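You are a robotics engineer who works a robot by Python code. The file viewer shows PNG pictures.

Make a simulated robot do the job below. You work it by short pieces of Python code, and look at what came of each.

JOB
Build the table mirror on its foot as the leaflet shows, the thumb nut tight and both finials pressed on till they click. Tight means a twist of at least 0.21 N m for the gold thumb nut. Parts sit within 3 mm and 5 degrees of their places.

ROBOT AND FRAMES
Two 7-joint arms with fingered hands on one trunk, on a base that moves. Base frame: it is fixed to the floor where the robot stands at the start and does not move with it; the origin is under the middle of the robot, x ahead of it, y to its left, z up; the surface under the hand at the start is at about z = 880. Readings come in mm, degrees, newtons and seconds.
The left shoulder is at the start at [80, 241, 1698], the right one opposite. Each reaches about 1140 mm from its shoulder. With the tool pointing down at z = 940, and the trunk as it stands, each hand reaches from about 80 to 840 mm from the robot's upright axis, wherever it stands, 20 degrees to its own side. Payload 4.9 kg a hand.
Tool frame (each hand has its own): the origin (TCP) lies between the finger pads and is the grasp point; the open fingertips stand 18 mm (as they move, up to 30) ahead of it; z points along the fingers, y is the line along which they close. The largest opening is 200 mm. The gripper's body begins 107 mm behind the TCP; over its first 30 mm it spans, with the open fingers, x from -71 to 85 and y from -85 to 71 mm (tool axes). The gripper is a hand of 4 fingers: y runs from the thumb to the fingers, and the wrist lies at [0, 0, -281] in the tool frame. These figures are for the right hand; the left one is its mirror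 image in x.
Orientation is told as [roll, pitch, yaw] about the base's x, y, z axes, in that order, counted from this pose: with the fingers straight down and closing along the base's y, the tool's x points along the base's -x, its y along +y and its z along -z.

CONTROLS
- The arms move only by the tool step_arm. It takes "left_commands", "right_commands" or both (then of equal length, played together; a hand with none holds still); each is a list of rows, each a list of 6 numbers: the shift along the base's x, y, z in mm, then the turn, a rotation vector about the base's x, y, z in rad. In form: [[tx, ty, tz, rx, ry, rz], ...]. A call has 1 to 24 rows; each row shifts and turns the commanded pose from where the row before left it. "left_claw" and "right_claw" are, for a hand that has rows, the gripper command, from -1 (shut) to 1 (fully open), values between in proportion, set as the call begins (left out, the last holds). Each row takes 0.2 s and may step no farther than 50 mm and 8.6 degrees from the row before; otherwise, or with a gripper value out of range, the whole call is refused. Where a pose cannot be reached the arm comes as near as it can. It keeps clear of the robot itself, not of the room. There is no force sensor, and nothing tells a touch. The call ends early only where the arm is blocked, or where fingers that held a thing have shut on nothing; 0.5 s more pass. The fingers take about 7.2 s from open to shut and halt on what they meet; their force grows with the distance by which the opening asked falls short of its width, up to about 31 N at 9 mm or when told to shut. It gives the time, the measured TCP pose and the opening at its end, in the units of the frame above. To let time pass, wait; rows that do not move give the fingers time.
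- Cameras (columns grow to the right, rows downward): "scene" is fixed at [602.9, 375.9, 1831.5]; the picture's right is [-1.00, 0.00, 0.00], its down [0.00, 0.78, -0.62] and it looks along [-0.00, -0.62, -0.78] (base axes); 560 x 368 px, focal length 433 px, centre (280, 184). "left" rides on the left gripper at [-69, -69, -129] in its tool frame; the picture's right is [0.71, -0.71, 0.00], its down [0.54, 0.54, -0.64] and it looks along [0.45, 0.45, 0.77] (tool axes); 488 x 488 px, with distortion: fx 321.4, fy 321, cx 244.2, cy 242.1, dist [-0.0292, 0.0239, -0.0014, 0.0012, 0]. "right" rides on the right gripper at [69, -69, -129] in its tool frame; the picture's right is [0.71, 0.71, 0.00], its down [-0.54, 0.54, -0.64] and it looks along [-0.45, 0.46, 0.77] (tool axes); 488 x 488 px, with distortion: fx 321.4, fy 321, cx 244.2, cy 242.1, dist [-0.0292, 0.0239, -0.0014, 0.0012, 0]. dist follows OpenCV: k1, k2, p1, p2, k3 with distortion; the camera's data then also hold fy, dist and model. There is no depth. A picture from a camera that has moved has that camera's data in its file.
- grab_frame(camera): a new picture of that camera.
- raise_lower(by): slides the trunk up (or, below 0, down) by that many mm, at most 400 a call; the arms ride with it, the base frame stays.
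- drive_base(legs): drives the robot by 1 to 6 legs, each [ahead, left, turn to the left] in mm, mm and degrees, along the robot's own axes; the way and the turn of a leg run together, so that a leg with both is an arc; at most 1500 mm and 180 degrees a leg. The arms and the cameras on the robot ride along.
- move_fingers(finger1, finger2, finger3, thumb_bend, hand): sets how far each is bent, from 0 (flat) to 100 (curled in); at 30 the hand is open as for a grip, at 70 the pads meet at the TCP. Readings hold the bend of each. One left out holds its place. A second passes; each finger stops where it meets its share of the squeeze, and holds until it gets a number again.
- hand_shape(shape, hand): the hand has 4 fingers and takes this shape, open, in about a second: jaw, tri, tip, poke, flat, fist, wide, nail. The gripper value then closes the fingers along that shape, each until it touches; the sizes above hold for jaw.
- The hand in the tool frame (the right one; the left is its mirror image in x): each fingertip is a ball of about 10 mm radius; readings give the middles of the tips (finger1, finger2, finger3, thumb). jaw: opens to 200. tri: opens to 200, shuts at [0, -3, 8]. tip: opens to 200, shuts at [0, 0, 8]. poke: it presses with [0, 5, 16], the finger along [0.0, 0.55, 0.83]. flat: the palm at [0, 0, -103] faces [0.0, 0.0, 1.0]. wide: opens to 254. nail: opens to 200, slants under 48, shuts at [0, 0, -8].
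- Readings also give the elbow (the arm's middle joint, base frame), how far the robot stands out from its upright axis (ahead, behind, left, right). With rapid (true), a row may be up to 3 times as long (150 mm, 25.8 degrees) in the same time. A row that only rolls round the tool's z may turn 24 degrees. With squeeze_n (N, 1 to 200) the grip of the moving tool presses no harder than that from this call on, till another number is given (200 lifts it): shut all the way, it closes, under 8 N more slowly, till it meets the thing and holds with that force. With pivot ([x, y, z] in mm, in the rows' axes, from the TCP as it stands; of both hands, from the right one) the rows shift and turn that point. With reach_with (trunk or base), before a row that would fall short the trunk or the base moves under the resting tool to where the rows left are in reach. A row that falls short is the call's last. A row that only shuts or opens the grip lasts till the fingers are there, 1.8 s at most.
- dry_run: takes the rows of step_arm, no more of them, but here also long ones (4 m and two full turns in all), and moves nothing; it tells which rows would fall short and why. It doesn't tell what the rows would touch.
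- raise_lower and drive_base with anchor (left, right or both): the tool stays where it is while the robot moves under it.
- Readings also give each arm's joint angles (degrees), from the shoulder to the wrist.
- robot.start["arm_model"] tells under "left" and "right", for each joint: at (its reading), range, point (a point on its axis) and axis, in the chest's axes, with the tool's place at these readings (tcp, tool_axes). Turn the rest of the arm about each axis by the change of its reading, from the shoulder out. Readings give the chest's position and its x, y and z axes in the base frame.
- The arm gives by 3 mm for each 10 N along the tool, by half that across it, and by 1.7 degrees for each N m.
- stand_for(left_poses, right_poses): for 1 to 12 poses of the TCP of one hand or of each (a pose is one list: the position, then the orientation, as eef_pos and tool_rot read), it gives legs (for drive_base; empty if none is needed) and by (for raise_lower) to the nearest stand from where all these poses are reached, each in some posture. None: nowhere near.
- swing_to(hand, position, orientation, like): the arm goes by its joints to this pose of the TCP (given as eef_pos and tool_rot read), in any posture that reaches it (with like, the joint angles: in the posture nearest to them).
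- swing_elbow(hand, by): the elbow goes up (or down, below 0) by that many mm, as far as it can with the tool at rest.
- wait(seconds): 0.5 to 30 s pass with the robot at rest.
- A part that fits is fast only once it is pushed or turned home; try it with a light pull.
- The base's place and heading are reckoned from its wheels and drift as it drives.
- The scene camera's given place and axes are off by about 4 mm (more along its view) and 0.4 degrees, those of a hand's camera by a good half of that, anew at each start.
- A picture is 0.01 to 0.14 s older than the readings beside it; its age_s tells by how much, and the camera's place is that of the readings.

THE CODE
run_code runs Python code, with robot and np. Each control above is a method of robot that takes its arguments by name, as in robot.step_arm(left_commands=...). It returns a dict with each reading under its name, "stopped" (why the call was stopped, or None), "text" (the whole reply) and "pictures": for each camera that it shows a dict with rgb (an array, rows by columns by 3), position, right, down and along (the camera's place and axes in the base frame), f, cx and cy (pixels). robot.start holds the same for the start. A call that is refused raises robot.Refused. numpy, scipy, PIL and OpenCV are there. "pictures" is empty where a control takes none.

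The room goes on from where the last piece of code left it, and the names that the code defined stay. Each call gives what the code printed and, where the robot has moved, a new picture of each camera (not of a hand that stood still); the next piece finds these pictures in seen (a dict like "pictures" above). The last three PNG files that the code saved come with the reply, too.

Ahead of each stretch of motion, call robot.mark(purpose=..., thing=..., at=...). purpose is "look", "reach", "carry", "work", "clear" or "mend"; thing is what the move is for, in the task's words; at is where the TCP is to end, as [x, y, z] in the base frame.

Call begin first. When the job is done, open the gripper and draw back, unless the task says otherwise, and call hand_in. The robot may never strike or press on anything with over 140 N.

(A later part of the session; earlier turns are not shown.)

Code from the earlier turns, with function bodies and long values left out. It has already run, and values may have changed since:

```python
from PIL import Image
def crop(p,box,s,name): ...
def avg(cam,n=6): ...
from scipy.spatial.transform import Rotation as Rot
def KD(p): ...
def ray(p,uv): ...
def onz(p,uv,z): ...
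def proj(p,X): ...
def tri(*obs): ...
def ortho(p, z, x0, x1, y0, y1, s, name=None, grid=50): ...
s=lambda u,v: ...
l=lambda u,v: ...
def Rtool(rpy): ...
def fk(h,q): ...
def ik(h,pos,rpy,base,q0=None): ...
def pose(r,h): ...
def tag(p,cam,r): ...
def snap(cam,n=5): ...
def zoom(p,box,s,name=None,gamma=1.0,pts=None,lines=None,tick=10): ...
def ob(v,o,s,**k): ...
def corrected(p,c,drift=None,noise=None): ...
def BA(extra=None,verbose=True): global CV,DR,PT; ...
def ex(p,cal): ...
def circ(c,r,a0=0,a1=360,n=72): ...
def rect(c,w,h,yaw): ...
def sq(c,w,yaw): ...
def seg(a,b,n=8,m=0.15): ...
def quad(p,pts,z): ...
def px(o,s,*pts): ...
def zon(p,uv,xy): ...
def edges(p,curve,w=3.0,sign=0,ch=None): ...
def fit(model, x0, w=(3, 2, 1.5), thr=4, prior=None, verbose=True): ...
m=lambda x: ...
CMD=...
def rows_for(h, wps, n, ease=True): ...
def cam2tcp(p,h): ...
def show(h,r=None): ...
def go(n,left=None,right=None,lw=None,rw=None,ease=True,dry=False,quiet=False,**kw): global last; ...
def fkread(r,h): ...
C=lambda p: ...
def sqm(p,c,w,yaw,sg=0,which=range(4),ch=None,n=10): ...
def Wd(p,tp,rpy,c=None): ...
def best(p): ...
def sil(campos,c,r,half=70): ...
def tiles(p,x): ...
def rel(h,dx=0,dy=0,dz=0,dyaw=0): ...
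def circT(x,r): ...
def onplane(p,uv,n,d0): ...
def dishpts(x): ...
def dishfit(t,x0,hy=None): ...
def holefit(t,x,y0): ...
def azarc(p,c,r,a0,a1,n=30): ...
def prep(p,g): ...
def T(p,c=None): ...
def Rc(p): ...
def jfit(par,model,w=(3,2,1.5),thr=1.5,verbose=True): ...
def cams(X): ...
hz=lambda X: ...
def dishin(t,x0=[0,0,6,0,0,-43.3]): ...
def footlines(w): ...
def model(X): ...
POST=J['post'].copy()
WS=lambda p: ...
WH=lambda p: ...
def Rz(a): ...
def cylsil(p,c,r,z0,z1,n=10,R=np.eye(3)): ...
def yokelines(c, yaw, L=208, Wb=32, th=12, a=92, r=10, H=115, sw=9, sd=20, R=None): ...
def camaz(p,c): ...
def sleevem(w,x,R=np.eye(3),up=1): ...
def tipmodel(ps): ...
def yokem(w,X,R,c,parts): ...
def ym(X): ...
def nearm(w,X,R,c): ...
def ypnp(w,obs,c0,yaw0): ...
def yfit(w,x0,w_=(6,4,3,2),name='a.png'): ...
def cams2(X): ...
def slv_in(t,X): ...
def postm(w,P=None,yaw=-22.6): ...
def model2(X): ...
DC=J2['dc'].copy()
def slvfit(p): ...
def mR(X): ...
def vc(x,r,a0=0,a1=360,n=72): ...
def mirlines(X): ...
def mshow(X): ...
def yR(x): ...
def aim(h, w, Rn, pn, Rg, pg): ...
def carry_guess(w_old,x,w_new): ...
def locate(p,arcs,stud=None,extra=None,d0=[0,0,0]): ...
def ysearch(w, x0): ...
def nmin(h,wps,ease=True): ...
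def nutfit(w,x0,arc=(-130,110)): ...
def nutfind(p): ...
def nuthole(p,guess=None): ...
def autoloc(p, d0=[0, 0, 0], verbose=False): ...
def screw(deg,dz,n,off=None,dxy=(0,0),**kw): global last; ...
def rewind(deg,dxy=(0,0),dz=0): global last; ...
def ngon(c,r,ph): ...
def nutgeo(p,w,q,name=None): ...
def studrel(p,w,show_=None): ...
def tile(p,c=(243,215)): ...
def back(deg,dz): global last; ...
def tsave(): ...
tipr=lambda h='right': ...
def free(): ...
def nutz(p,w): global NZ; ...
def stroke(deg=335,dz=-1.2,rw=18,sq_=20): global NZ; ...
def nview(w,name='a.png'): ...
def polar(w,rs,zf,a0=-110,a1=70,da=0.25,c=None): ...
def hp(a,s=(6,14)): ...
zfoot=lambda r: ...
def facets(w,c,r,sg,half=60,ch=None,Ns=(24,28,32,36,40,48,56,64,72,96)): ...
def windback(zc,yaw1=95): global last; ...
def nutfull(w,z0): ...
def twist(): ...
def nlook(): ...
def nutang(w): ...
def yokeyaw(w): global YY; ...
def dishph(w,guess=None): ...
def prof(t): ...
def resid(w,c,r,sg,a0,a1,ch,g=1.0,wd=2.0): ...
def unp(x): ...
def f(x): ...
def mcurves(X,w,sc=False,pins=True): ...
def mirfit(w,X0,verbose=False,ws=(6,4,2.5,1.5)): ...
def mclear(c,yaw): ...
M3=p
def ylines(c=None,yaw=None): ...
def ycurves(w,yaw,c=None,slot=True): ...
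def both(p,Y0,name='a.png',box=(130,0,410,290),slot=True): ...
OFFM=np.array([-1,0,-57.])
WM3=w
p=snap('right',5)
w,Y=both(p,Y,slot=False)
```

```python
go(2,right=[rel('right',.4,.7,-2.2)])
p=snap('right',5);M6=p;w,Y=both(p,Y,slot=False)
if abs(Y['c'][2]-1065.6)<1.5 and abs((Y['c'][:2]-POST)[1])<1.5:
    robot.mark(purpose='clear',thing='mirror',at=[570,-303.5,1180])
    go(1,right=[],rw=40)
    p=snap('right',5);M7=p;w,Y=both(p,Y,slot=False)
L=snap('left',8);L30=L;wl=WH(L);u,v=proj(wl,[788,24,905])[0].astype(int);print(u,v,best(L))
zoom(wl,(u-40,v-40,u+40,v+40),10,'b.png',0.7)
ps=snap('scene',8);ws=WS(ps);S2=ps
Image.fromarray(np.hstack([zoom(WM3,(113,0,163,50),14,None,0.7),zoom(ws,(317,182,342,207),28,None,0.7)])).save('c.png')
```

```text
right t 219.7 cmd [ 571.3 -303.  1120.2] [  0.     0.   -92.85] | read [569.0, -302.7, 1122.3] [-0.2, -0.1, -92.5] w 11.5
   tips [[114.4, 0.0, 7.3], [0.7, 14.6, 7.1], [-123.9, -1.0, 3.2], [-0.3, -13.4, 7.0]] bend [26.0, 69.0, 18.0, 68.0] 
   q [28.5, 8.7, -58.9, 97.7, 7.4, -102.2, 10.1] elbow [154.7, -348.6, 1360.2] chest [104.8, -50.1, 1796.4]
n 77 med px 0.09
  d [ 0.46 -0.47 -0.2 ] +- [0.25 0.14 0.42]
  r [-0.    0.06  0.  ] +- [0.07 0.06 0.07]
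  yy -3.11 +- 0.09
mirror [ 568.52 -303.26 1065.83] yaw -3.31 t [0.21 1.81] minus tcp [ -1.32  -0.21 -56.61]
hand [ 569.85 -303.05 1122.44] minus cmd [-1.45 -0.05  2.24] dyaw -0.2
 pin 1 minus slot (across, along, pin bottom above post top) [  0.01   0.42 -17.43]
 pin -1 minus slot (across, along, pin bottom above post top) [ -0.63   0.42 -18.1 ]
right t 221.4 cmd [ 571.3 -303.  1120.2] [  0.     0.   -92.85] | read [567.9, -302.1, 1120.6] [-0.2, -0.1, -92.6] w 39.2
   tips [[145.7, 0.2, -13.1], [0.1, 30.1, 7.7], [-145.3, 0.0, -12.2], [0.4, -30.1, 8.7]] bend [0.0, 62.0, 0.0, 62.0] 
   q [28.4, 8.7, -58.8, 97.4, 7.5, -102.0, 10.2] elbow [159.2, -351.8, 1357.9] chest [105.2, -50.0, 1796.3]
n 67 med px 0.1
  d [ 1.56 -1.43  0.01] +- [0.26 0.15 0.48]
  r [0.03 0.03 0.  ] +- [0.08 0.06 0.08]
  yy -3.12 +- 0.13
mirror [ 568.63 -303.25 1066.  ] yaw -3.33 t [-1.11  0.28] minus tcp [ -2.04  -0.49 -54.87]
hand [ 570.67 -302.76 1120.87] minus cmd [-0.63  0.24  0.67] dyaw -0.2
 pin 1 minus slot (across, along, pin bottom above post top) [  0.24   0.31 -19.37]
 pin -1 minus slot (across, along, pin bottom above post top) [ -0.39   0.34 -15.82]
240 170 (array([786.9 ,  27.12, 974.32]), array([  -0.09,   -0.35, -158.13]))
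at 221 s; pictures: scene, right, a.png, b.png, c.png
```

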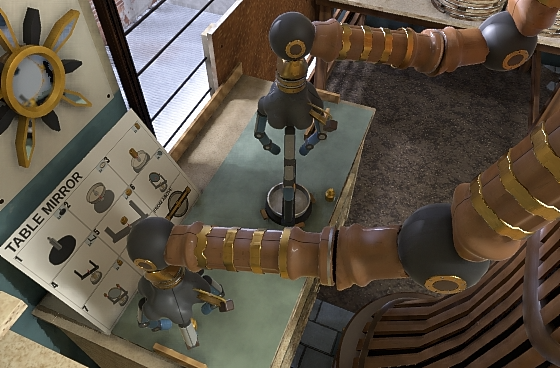

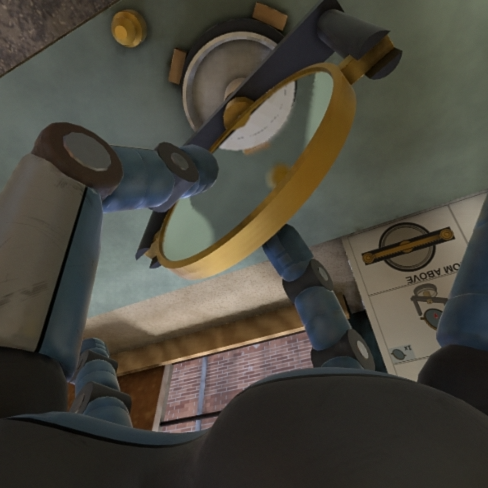

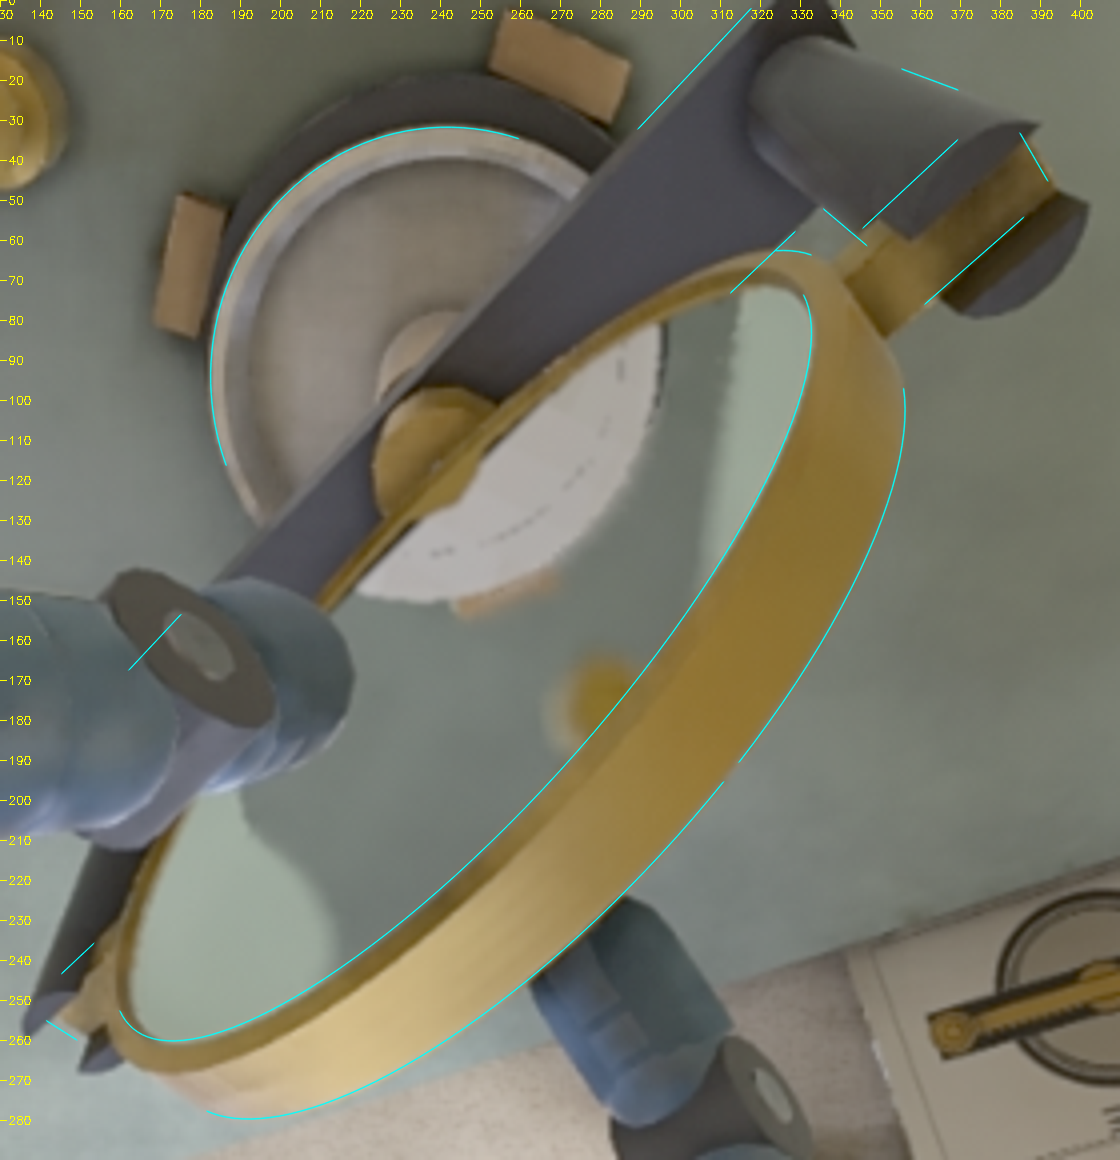

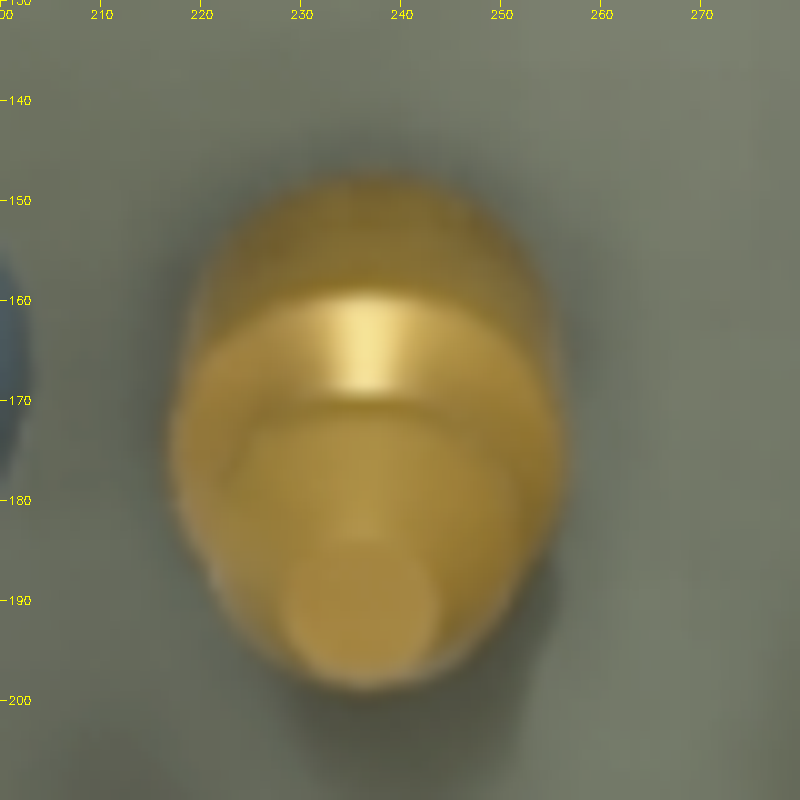

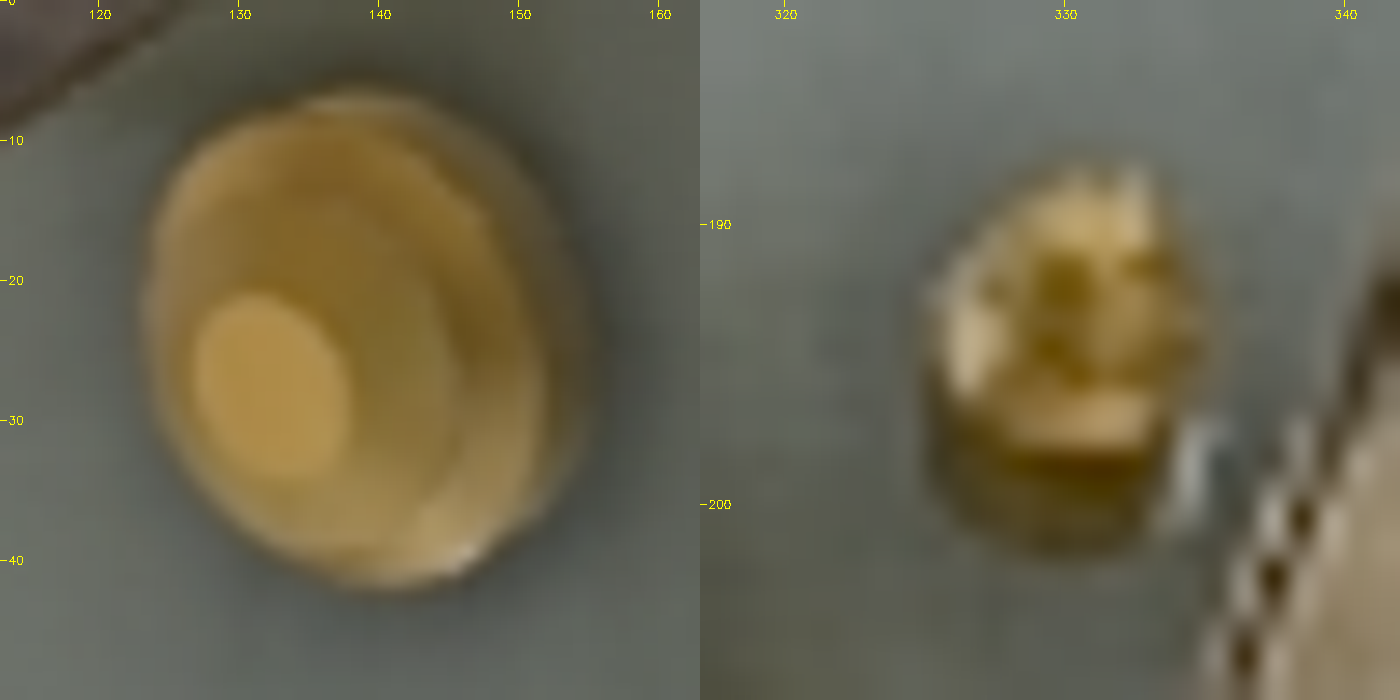

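```python
wl=WH(L30)
def fcurves(X,w,c=None,R=np.eye(3),parts='bskt',hb=70):
    c=np.array(X['c'] if c is None else c,float);a=camaz(w,c);Tf=lambda l:l@R.T+c;M=[];ch=[1,0,-1]
    if 'b' in parts: M+=[(w,Tf(circ([0,0,0],X['r0'],a-hb,a+hb,24)),0,ch)]
    if 's' in parts: M+=[(w,Tf(circ([0,0,X['h1']],X['r0'],a-40,a+40,14)),0,[1,1,0]),(w,Tf(circ([0,0,X['h1']],X['r0'],a+88,a+125,8)),0,ch),(w,Tf(circ([0,0,X['h1']],X['r0'],a-125,a-88,8)),0,ch)]
    if 'k' in parts: M+=[(w,Tf(circ([0,0,X['h2']],X['r2'],a+115,a+160,8)),0,ch),(w,Tf(circ([0,0,X['h2']],X['r2'],a-160,a-115,8)),0,ch)]
    if 't' in parts: M+=[(w,Tf(circ([0,0,X['h3']],X['r3'],a-130,a+130,24)),0,[1.5,0,0])]
    return M
def flines(X,c,R=np.eye(3)): return [circ([0,0,h],r)@R.T+c for h,r in((0,X['r0']),(X['h1'],X['r0']),(X['h2'],X['r2']),(X['h3'],X['r3']))]
c0=onz(wl,(237,164),889);print(c0,[zon(wl,uv,np.ravel(c0)[:2]) for uv in((237,175),(236.5,186),(236,191))])
par=dict(c=(np.ravel(c0),[3,3,.7]),r0=(14,1),h1=(17,3),r2=(10.5,1),h2=(28,3),r3=(5,1),h3=(35,3))
FX=jfit(par,lambda X:(fcurves(X,wl),[]),w=(4,3,2,1.5))
a=zoom(wl,(200,135,275,210),9,None,0.7,lines=[proj(wl,k[1]) for k in fcurves(FX,wl)])
c1=np.ravel(onz(WM3,(132.3,27.5),889+FX['h3']));c1[2]=889
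FR=jfit(dict(c=(c1,[3,3,.7])),lambda X:(fcurves(FX,WM3,X['c'],parts='bst'),[]),w=(3,2,1.5))
b=zoom(WM3,(102,0,177,75),9,None,0.7,lines=[proj(WM3,k) for k in flines(FX,FR['c'])])
Image.fromarray(np.hstack([a,b])).save('a.png')
w6=WH(M6);print('thumb contact',onplane(w6,(236,206),w6['tp']+Rz(-3.2)@[-8,0,0],Rz(-3.2)@[1,0,0])-w6['tp'])
zoom(WS(S2),(85,270,150,320),16,'b.png',0.8)
```

```text
[789.28  20.22 889.  ] [array([789.48,  20.61, 905.71]), array([789.5 ,  20.66, 920.7 ]), array([789.44,  20.53, 927.01])]
n 70 med px 0.2
  c [791.94  19.3  889.04] +- [0.34 0.18 0.69]
  r0 13.73 +- 0.09
  h1 15.91 +- 0.5
  r2 10.28 +- 0.52
  h2 26.63 +- 1.26
  r3 5.08 +- 0.09
  h3 33.71 +- 0.38
n 62 med px 0.18
  c [ 454.95 -332.89  888.5 ] +- [0.13 0.22 0.68]
thumb contact [  949.04 -1154.73 -2274.16]
at 221 s; pictures: a.png, b.png
```

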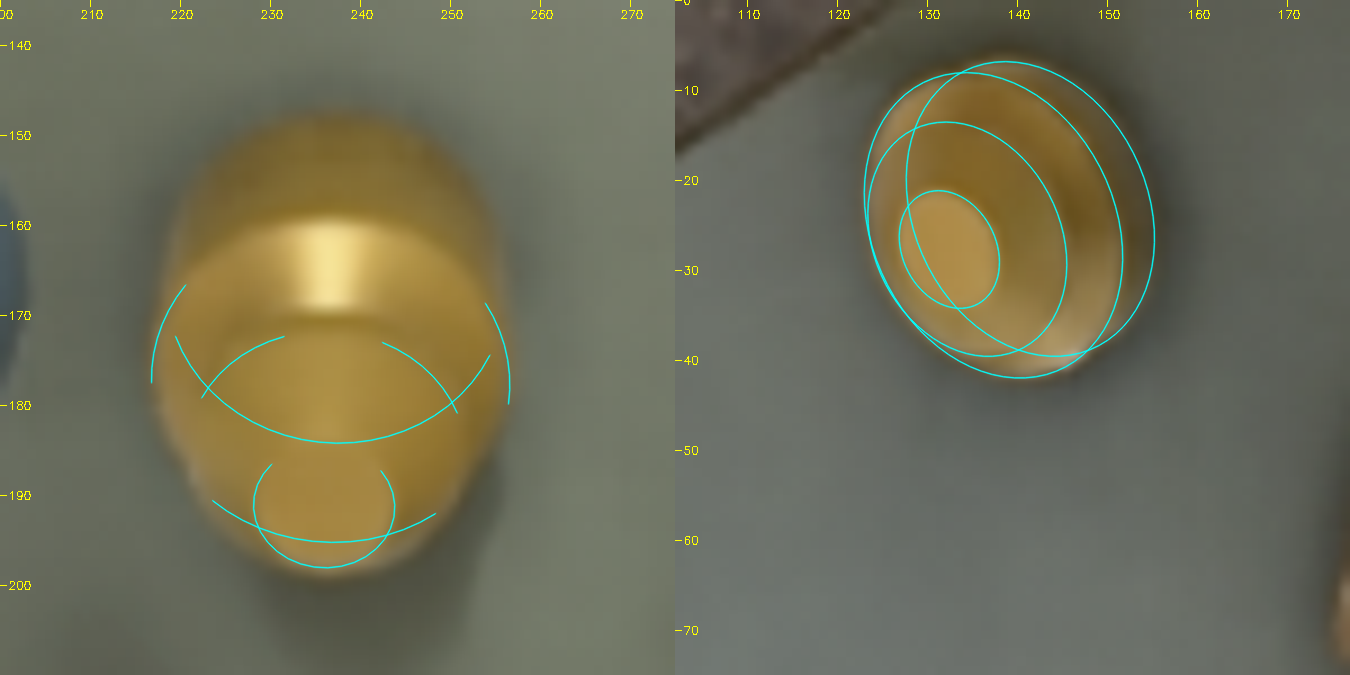

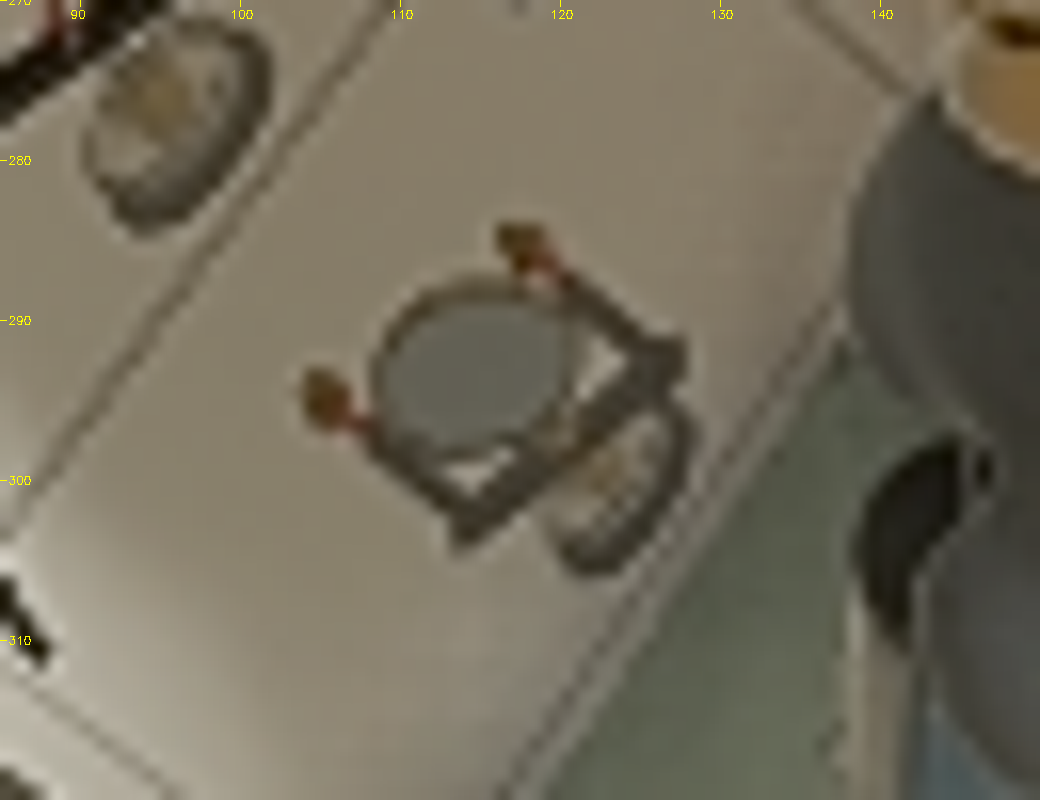

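```python
def fcurves(X,w,c=None,R=np.eye(3),parts='bskt',hb=70):
    c=np.array(X['c'] if c is None else c,float);a=camaz(w,c)+180;Tf=lambda l:l@R.T+c;M=[];ch=[1,0,-1]
    if 'b' in parts: M+=[(w,Tf(circ([0,0,0],X['r0'],a-hb,a+hb,24)),0,ch)]
    if 's' in parts: M+=[(w,Tf(circ([0,0,X['h1']],X['r0'],a-40,a+40,14)),0,[1,1,0]),(w,Tf(circ([0,0,X['h1']],X['r0'],a+88,a+125,8)),0,ch),(w,Tf(circ([0,0,X['h1']],X['r0'],a-125,a-88,8)),0,ch)]
    if 'k' in parts: M+=[(w,Tf(circ([0,0,X['h2']],X['r2'],a+110,a+155,8)),0,ch),(w,Tf(circ([0,0,X['h2']],X['r2'],a-155,a-110,8)),0,ch),(w,Tf(circ([0,0,X['h2']],X['r2'],a-70,a+70,14)),1,[3,0,0])]
    if 't' in parts: M+=[(w,Tf(circ([0,0,X['h3']],X['r3'],a-130,a+130,24)),1,[1.5,0,0])]
    return M
par=dict(c=([790,20,889],[3,3,.7]),cr=([455,-333,889],[3,3,.7]),r0=(13.8,1),h1=(17,3),r2=(10.5,1),h2=(29,3),r3=(5,1),h3=(37,3))
FX=jfit(par,lambda X:(fcurves(X,wl)+fcurves(X,WM3,X['cr'],parts='bst'),[]),w=(2.5,2,1.5,1.2))
a=zoom(wl,(200,135,275,210),9,None,0.7,lines=[proj(wl,k[1]) for k in fcurves(FX,wl)])
b=zoom(WM3,(102,0,177,75),9,None,0.7,lines=[proj(WM3,k) for k in flines(FX,FX['cr'])])
Image.fromarray(np.hstack([a,b])).save('a.png')
n=Rz(-3.2)@[1,0,0];print('thumb contact',onplane(w6,(236,206),n,w6['tp']@n-7.5)-w6['tp'])
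ws=WS(S2);zoom(ws,(317,182,342,207),28,'b.png',0.7,lines=[proj(ws,k) for k in flines(FX,FX['cr'])])
zoom(w6,(200,160,280,240),10,'c.png',0.6)
```

```text
n 169 med px 0.11
  c [790.29  20.13 888.95] +- [0.27 0.14 0.6 ]
  cr [ 455.35 -332.08  889.  ] +- [0.12 0.19 0.67]
  r0 13.22 +- 0.06
  h1 18.18 +- 0.31
  r2 9.85 +- 0.08
  h2 29.54 +- 0.29
  r3 4.97 +- 0.05
  h3 36.35 +- 0.31
thumb contact [-7.33  3.33 -3.38]
at 221 s; pictures: a.png, b.png, c.png
```

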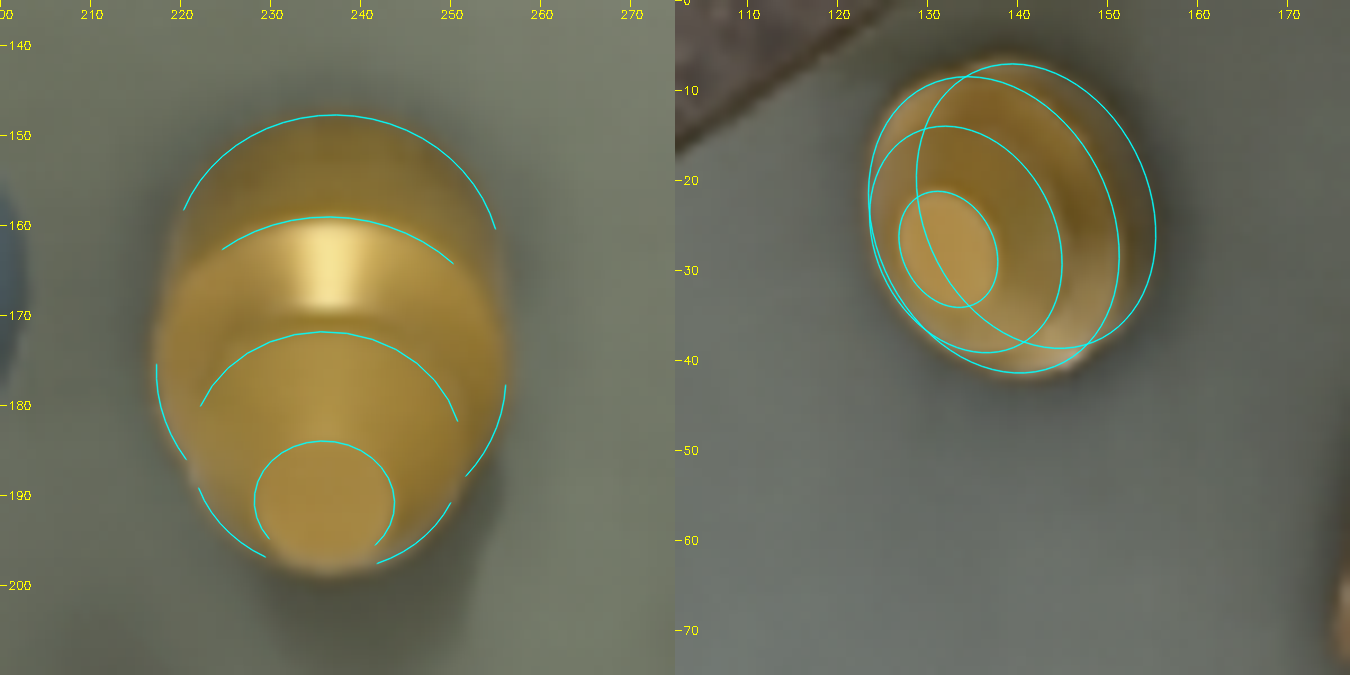

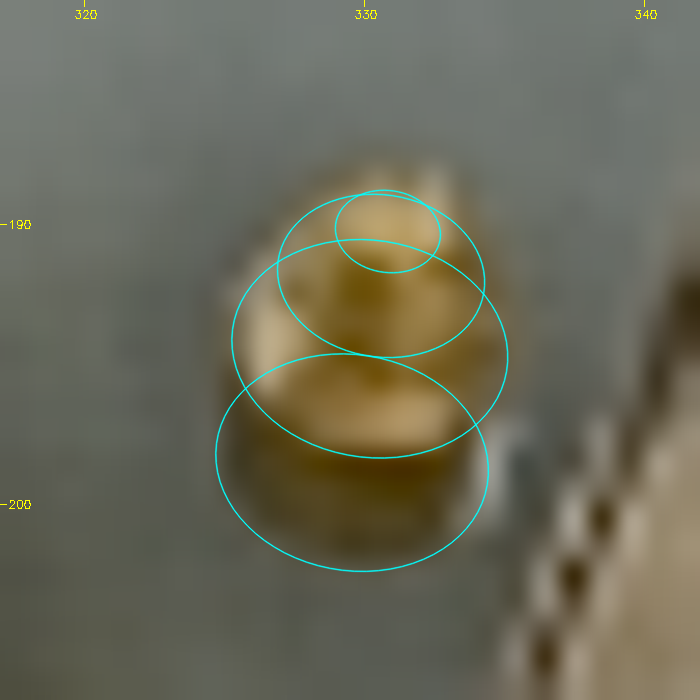

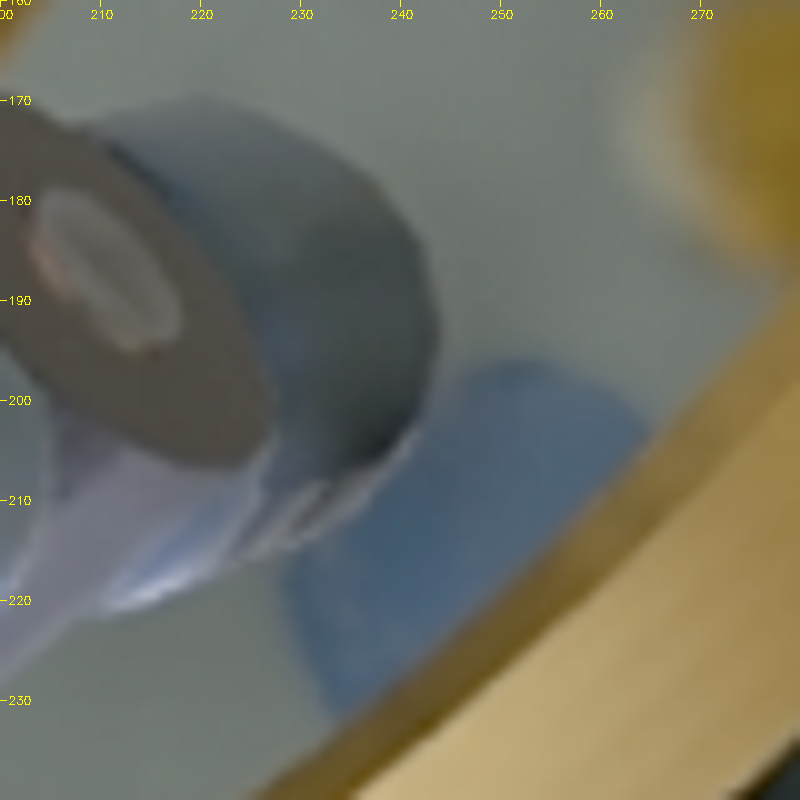

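```python
t6=T(M6);print('thumb ball in tool frame',onplane(t6,(225.5,193),[1,0,0],0))
go(5,right=[rel('right',dz=66)])
p=snap('right',5);M8=p
robot.mark(purpose='reach',thing='finials',at=[455.3,-332.1,924.5])
last=robot.hand_shape(shape='jaw',hand='right');print(last['right_fingertips'])
wp=[[500,-322,1184,-62],[458,-332.5,1150,-48.4],[457,-332.5,1080,-48.4],[457,-332.5,962,-48.4]]
rows,_=rows_for('right',wp,22);rows=np.array(rows);P=CMD['right'][0]+np.cumsum(rows[:,:3],0);yw=CMD['right'][1][2]+np.degrees(np.cumsum(rows[:,5]))
def mdist(q):
    q=(np.atleast_2d(q)-np.r_[POST,1065.8])@Rz(-3.15);rr=np.hypot(q[:,1],q[:,2]);return np.hypot(np.clip(abs(q[:,0])-7,0,None),np.clip(rr-75,0,None))
cl=[round(min(mdist(P[i]+np.array([[r,0,10],[-r,0,10],[0,r,10],[0,-r,10]])@Rtool([0,0,yw[i]]).T).min() for r in(110,90,70,50))-12) for i in range(len(P))];print(cl)
if min(cl)>12:
    go(22,right=wp,rw=56)
    p=snap('right',5);F1=p;w=WH(p)
    FR=jfit(dict(c=(FX['cr'],[3,3,.7])),lambda X:(fcurves(FX,w,X['c']),[]),w=(5,3,2,1.5));print('finial - tcp',FR['c']-w['tp'])
    zoom(w,(200,135,290,225),9,'a.png',0.7,lines=[proj(w,k[1]) for k in fcurves(FX,w,FR['c'])])
```

```text
thumb ball in tool frame [  0.   -12.16  13.34]
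right t 222.8 cmd [ 571.3 -303.  1186.2] [  0.     0.   -92.85] | read [568.7, -300.8, 1187.6] [-0.1, -0.1, -92.6] w 39.2
   tips [[145.7, 0.2, -13.1], [0.1, 30.1, 7.7], [-144.2, -0.7, -11.2], [0.4, -30.1, 8.7]] bend [0.0, 62.0, 0.0, 62.0] 
   q [28.2, 11.4, -59.5, 105.0, 10.3, -110.6, 13.0] elbow [166.2, -365.2, 1362.1] chest [105.1, -50.0, 1796.3]
[[111.6, -0.1, 8.0], [0.1, 107.9, 9.1], [-109.7, -0.7, 7.7], [0.4, -108.8, 8.5]]
[34, 34, 30, 25, 23, 22, 22, 22, 18, 15, 13, 12, 13, 13, 13, 13, 13, 13, 17, 25, 33, 41]
at 224 s; pictures: scene, right
```

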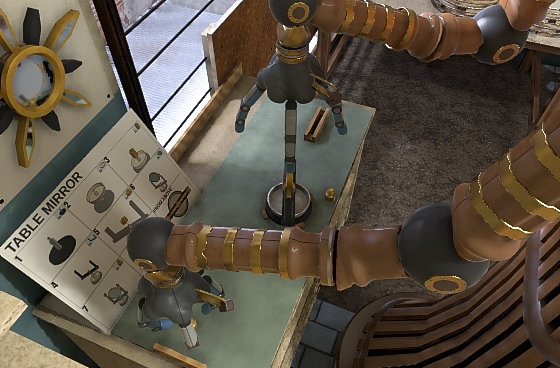

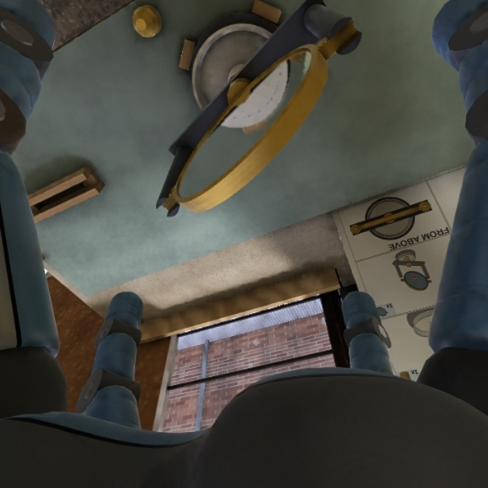

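```python
wp=[[495,-322,1186,-62],[445,-332.5,1150,-48.4],[450,-332.5,1060,-48.4],[457,-332.5,966,-48.4]]
go(22,right=wp,rw=56)
p=snap('right',5);F1=p;w=WH(p)
FR=jfit(dict(c=(FX['cr'],[3,3,.7])),lambda X:(fcurves(FX,w,X['c']),[]),w=(5,3,2,1.5));print('finial - tcp',FR['c']-w['tp'],best(p))
zoom(w,(200,135,290,225),9,'a.png',0.7,lines=[proj(w,k[1]) for k in fcurves(FX,w,FR['c'])])
L=snap('left',5);wl=WH(L)
FL=jfit(dict(c=(FX['c'],[3,3,.7])),lambda X:(fcurves(FX,wl,X['c']),[]),w=(5,3,2,1.5));print('finial - tcp',FL['c']-wl['tp'],best(L))
zoom(wl,(0,0,488,488),2,'b.png',0.7,lines=[proj(wl,k[1]) for k in fcurves(FX,wl,FL['c'])],tick=50)
```

```text
right t 228.7 cmd [ 457.  -332.5  966. ] [  0.    0.  -48.4] | read [455.6, -332.5, 966.4] [-0.4, 0.1, -48.1] w 56.1
   tips [[37.2, -0.2, 7.8], [-0.2, 36.6, 8.0], [-37.5, 0.0, 7.7], [0.3, -37.6, 8.2]] bend [59.0, 59.0, 59.0, 59.0] 
   q [38.0, -13.0, -44.9, 89.8, -9.5, -80.8, -58.0] elbow [64.2, -224.6, 1355.3] chest [105.6, -50.5, 1799.0]
n 90 med px 0.18
  c [ 455.1 -332.1  890. ] +- [0.18 0.05 0.38]
finial - tcp [ -0.87   0.26 -77.25] (array([ 455.98, -332.37,  967.25]), array([ -0.37,   0.05, -48.14]))
n 98 med px 0.2
  c [790.23  20.13 888.95] +- [0.21 0.11 0.44]
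finial - tcp [  3.28  -6.95 -85.26] (array([786.95,  27.08, 974.21]), array([  -0.04,   -0.4 , -158.13]))
at 229 s; pictures: scene, right, a.png, b.png
```

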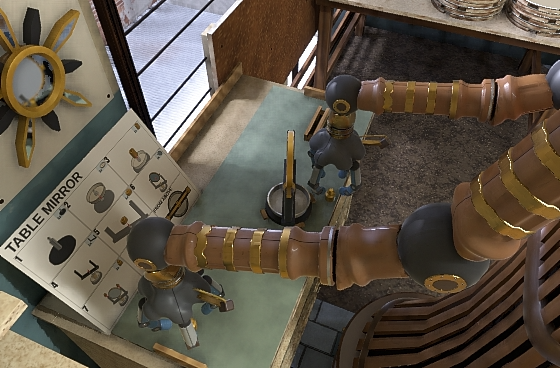

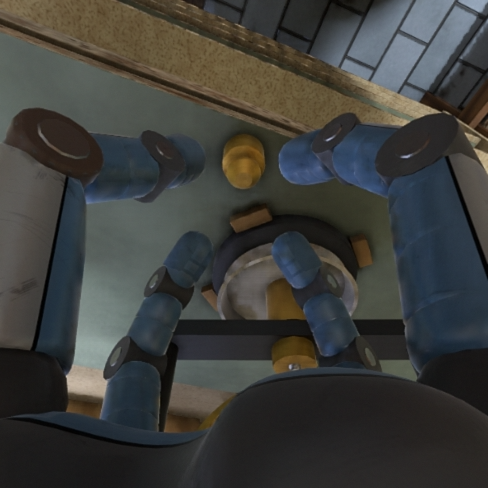

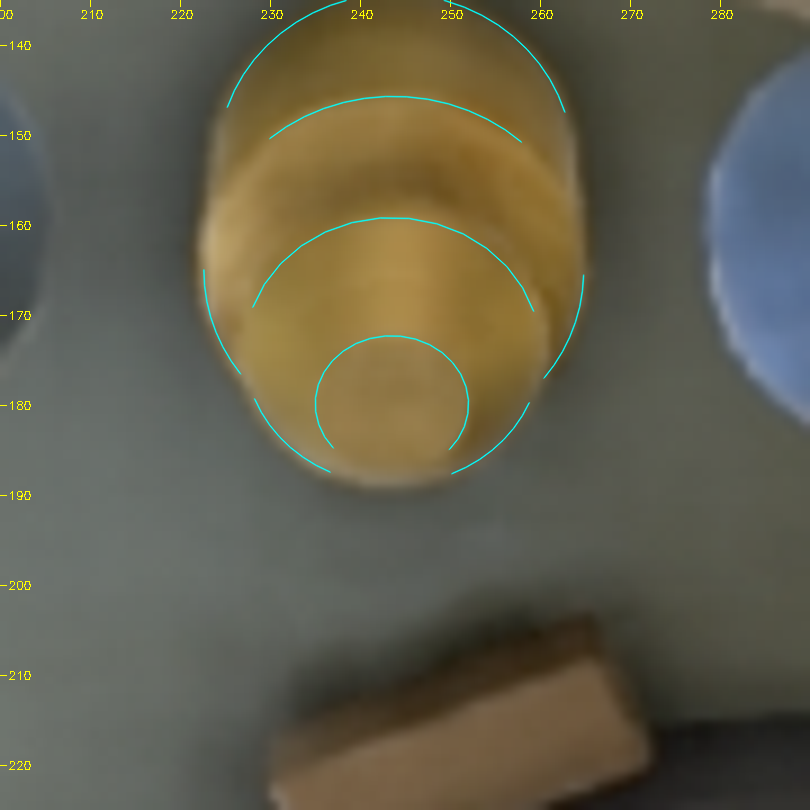

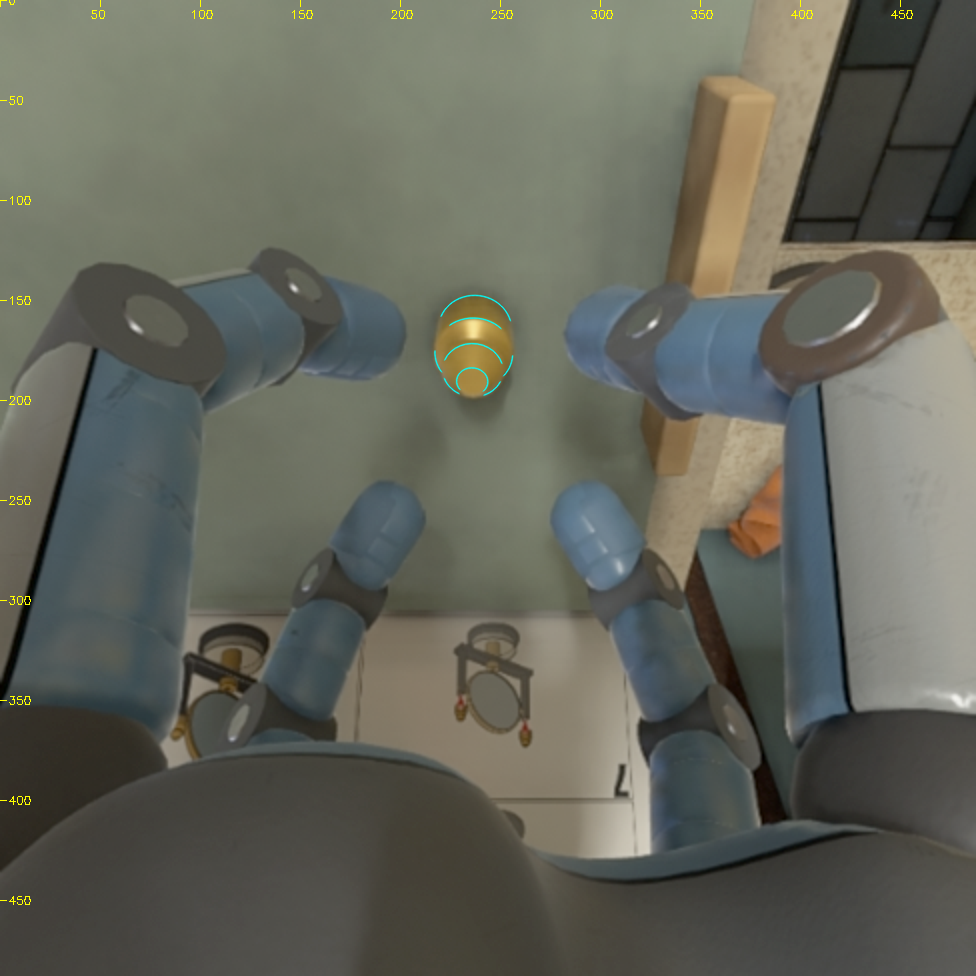

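```python
go(6,left=[[791.3,17.1,955,-158],[791.3,17.1,928.2,-158]],right=[[456.1,-332.2,927.3,-48.4]],lw=34,rw=34)
def flook(h,c0,parts='bskt',zs=.7,hb=60,ws=(5,3,2,1.5),tilt=False):
    p=snap(h,5);w=WH(p);par=dict(c=(c0,[3,3,zs]))
    if tilt: par['t']=([0,0],4)
    Rr=lambda X:Rot.from_rotvec(np.radians([*X['t'],0])).as_matrix() if tilt else np.eye(3)
    X=jfit(par,lambda X:(fcurves(FX,w,X['c'],Rr(X),parts=parts,hb=hb),[]),w=ws,verbose=False);print(h,'finial',X['c'].round(2),'- tcp',(X['c']-w['tp']).round(2),X.get('t'))
    u,v=proj(w,X['c']+[0,0,18])[0].astype(int)
    return p,w,X,zoom(w,(u-45,v-55,u+45,v+50),7,None,0.7,lines=[proj(w,k[1]) for k in fcurves(FX,w,X['c'],Rr(X),parts=parts,hb=hb)])
A=flook('left',FL['c']);B=flook('right',FR['c']);Image.fromarray(np.hstack([A[3],B[3]])).save('a.png');A0,B0=A,B
```

```text
left t 231.0 cmd [791.3  17.1 928.2] [   0.    0. -158.] | read [789.6, 17.4, 928.4] [-0.1, -0.4, -158.0] w 34.2
   tips [[-27.6, 0.1, 8.0], [0.0, 27.3, 8.3], [26.9, 0.3, 7.9], [-0.8, -26.8, 8.7]] bend [63.0, 63.0, 63.0, 63.0] 
   q [5.8, 14.2, 7.4, 58.6, -1.8, -72.8, -56.6] elbow [414.5, 98.6, 1375.6] chest [106.0, -49.5, 1796.7]
right t 231.0 cmd [ 456.1 -332.2  927.3] [  0.    0.  -48.4] | read [453.6, -332.9, 927.7] [-0.4, 0.1, -48.1] w 33.5
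   tips [[26.6, 0.5, 7.7], [0.2, 27.1, 7.8], [-25.5, 0.4, 8.4], [0.1, -27.8, 7.7]] bend [63.0, 63.0, 63.0, 63.0] 
   q [39.6, -11.5, -46.6, 83.2, -8.9, -75.5, -57.2] elbow [73.6, -231.3, 1351.5] chest [106.0, -49.5, 1796.7]
left finial [789.8  20.  889.8] - tcp [  0.9    1.74 -39.12] None
right finial [ 455.3  -331.74  889.51] - tcp [  1.35   0.87 -38.3 ] None
at 231 s; pictures: scene, right, left, a.png
```

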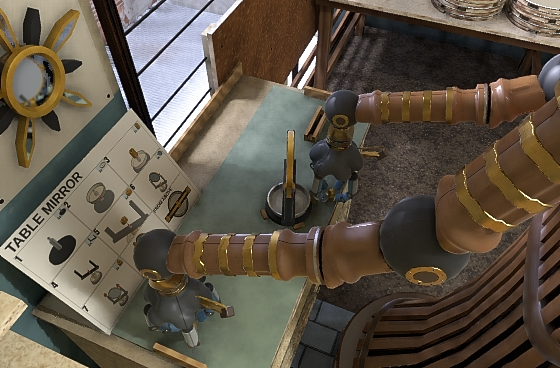

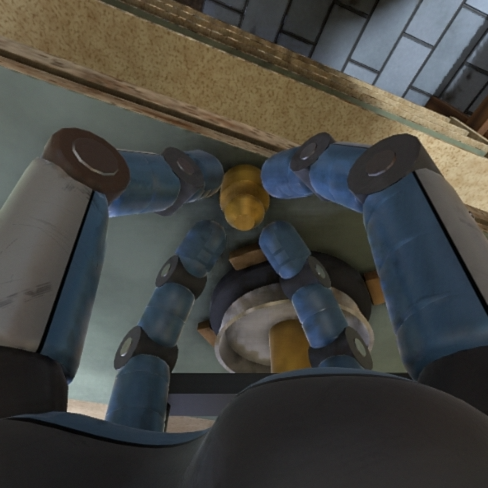

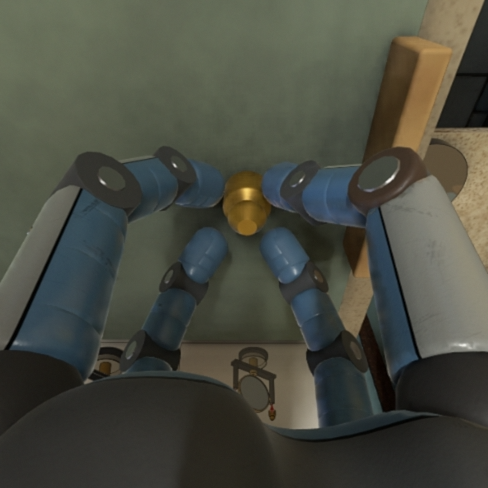

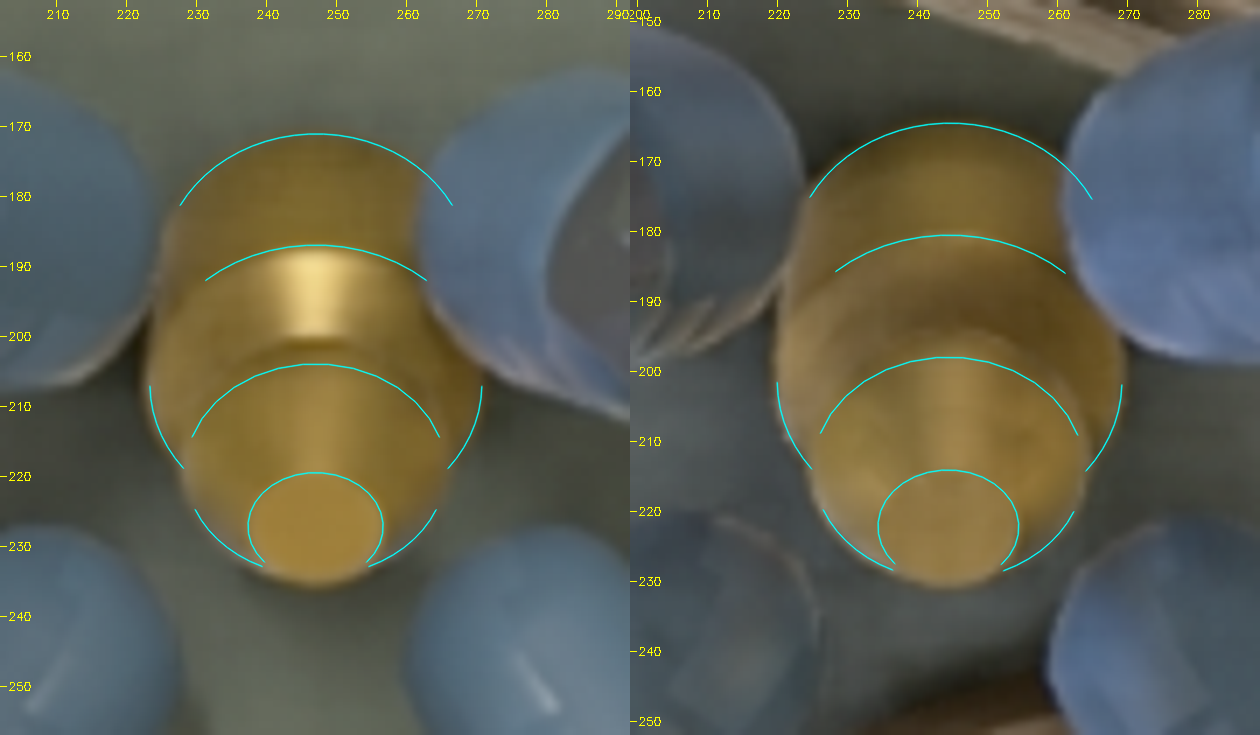

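```python
go(1,left=[rel('left',.9,1.7,-1.4)],right=[rel('right',1.3,.9,-.6)],lw=14,rw=14,squeeze_n=12)
A=flook('left',A0[2]['c'],parts='bt',hb=20);B=flook('right',B0[2]['c'],parts='bt',hb=20);Image.fromarray(np.hstack([A[3],B[3]])).save('a.png')
```

```text
left t 231.7 cmd [792.2  18.8 926.8] [   0.    0. -158.] | read [791.9, 21.1, 926.8] [0.0, -0.4, -158.1] w 18.6
   tips [[-19.3, 0.6, 7.3], [-0.8, 18.9, 8.7], [19.3, -0.5, 8.9], [0.0, -18.4, 8.5]] bend [66.0, 66.0, 66.0, 66.0] 
   q [6.0, 14.4, 7.5, 58.0, -1.8, -72.5, -56.8] elbow [415.5, 97.6, 1373.0] chest [106.2, -49.4, 1796.7]
right t 231.7 cmd [ 457.4 -331.3  926.7] [  0.    0.  -48.4] | read [455.4, -330.9, 926.7] [-0.4, 0.1, -48.1] w 17.4
   tips [[19.5, -0.3, 9.1], [-0.1, 18.9, 9.0], [-19.4, 0.3, 8.8], [0.3, -18.8, 7.5]] bend [66.0, 66.0, 66.0, 66.0] 
   q [39.5, -11.3, -46.9, 83.0, -8.8, -75.5, -56.7] elbow [74.2, -235.1, 1353.6] chest [106.2, -49.4, 1796.7]
left finial [790.34  20.67 890.33] - tcp [ -0.14   0.06 -36.64] None
right finial [ 456.37 -330.75  889.84] - tcp [  1.05  -0.14 -37.63] None
at 232 s; pictures: scene, right, left, a.png
```

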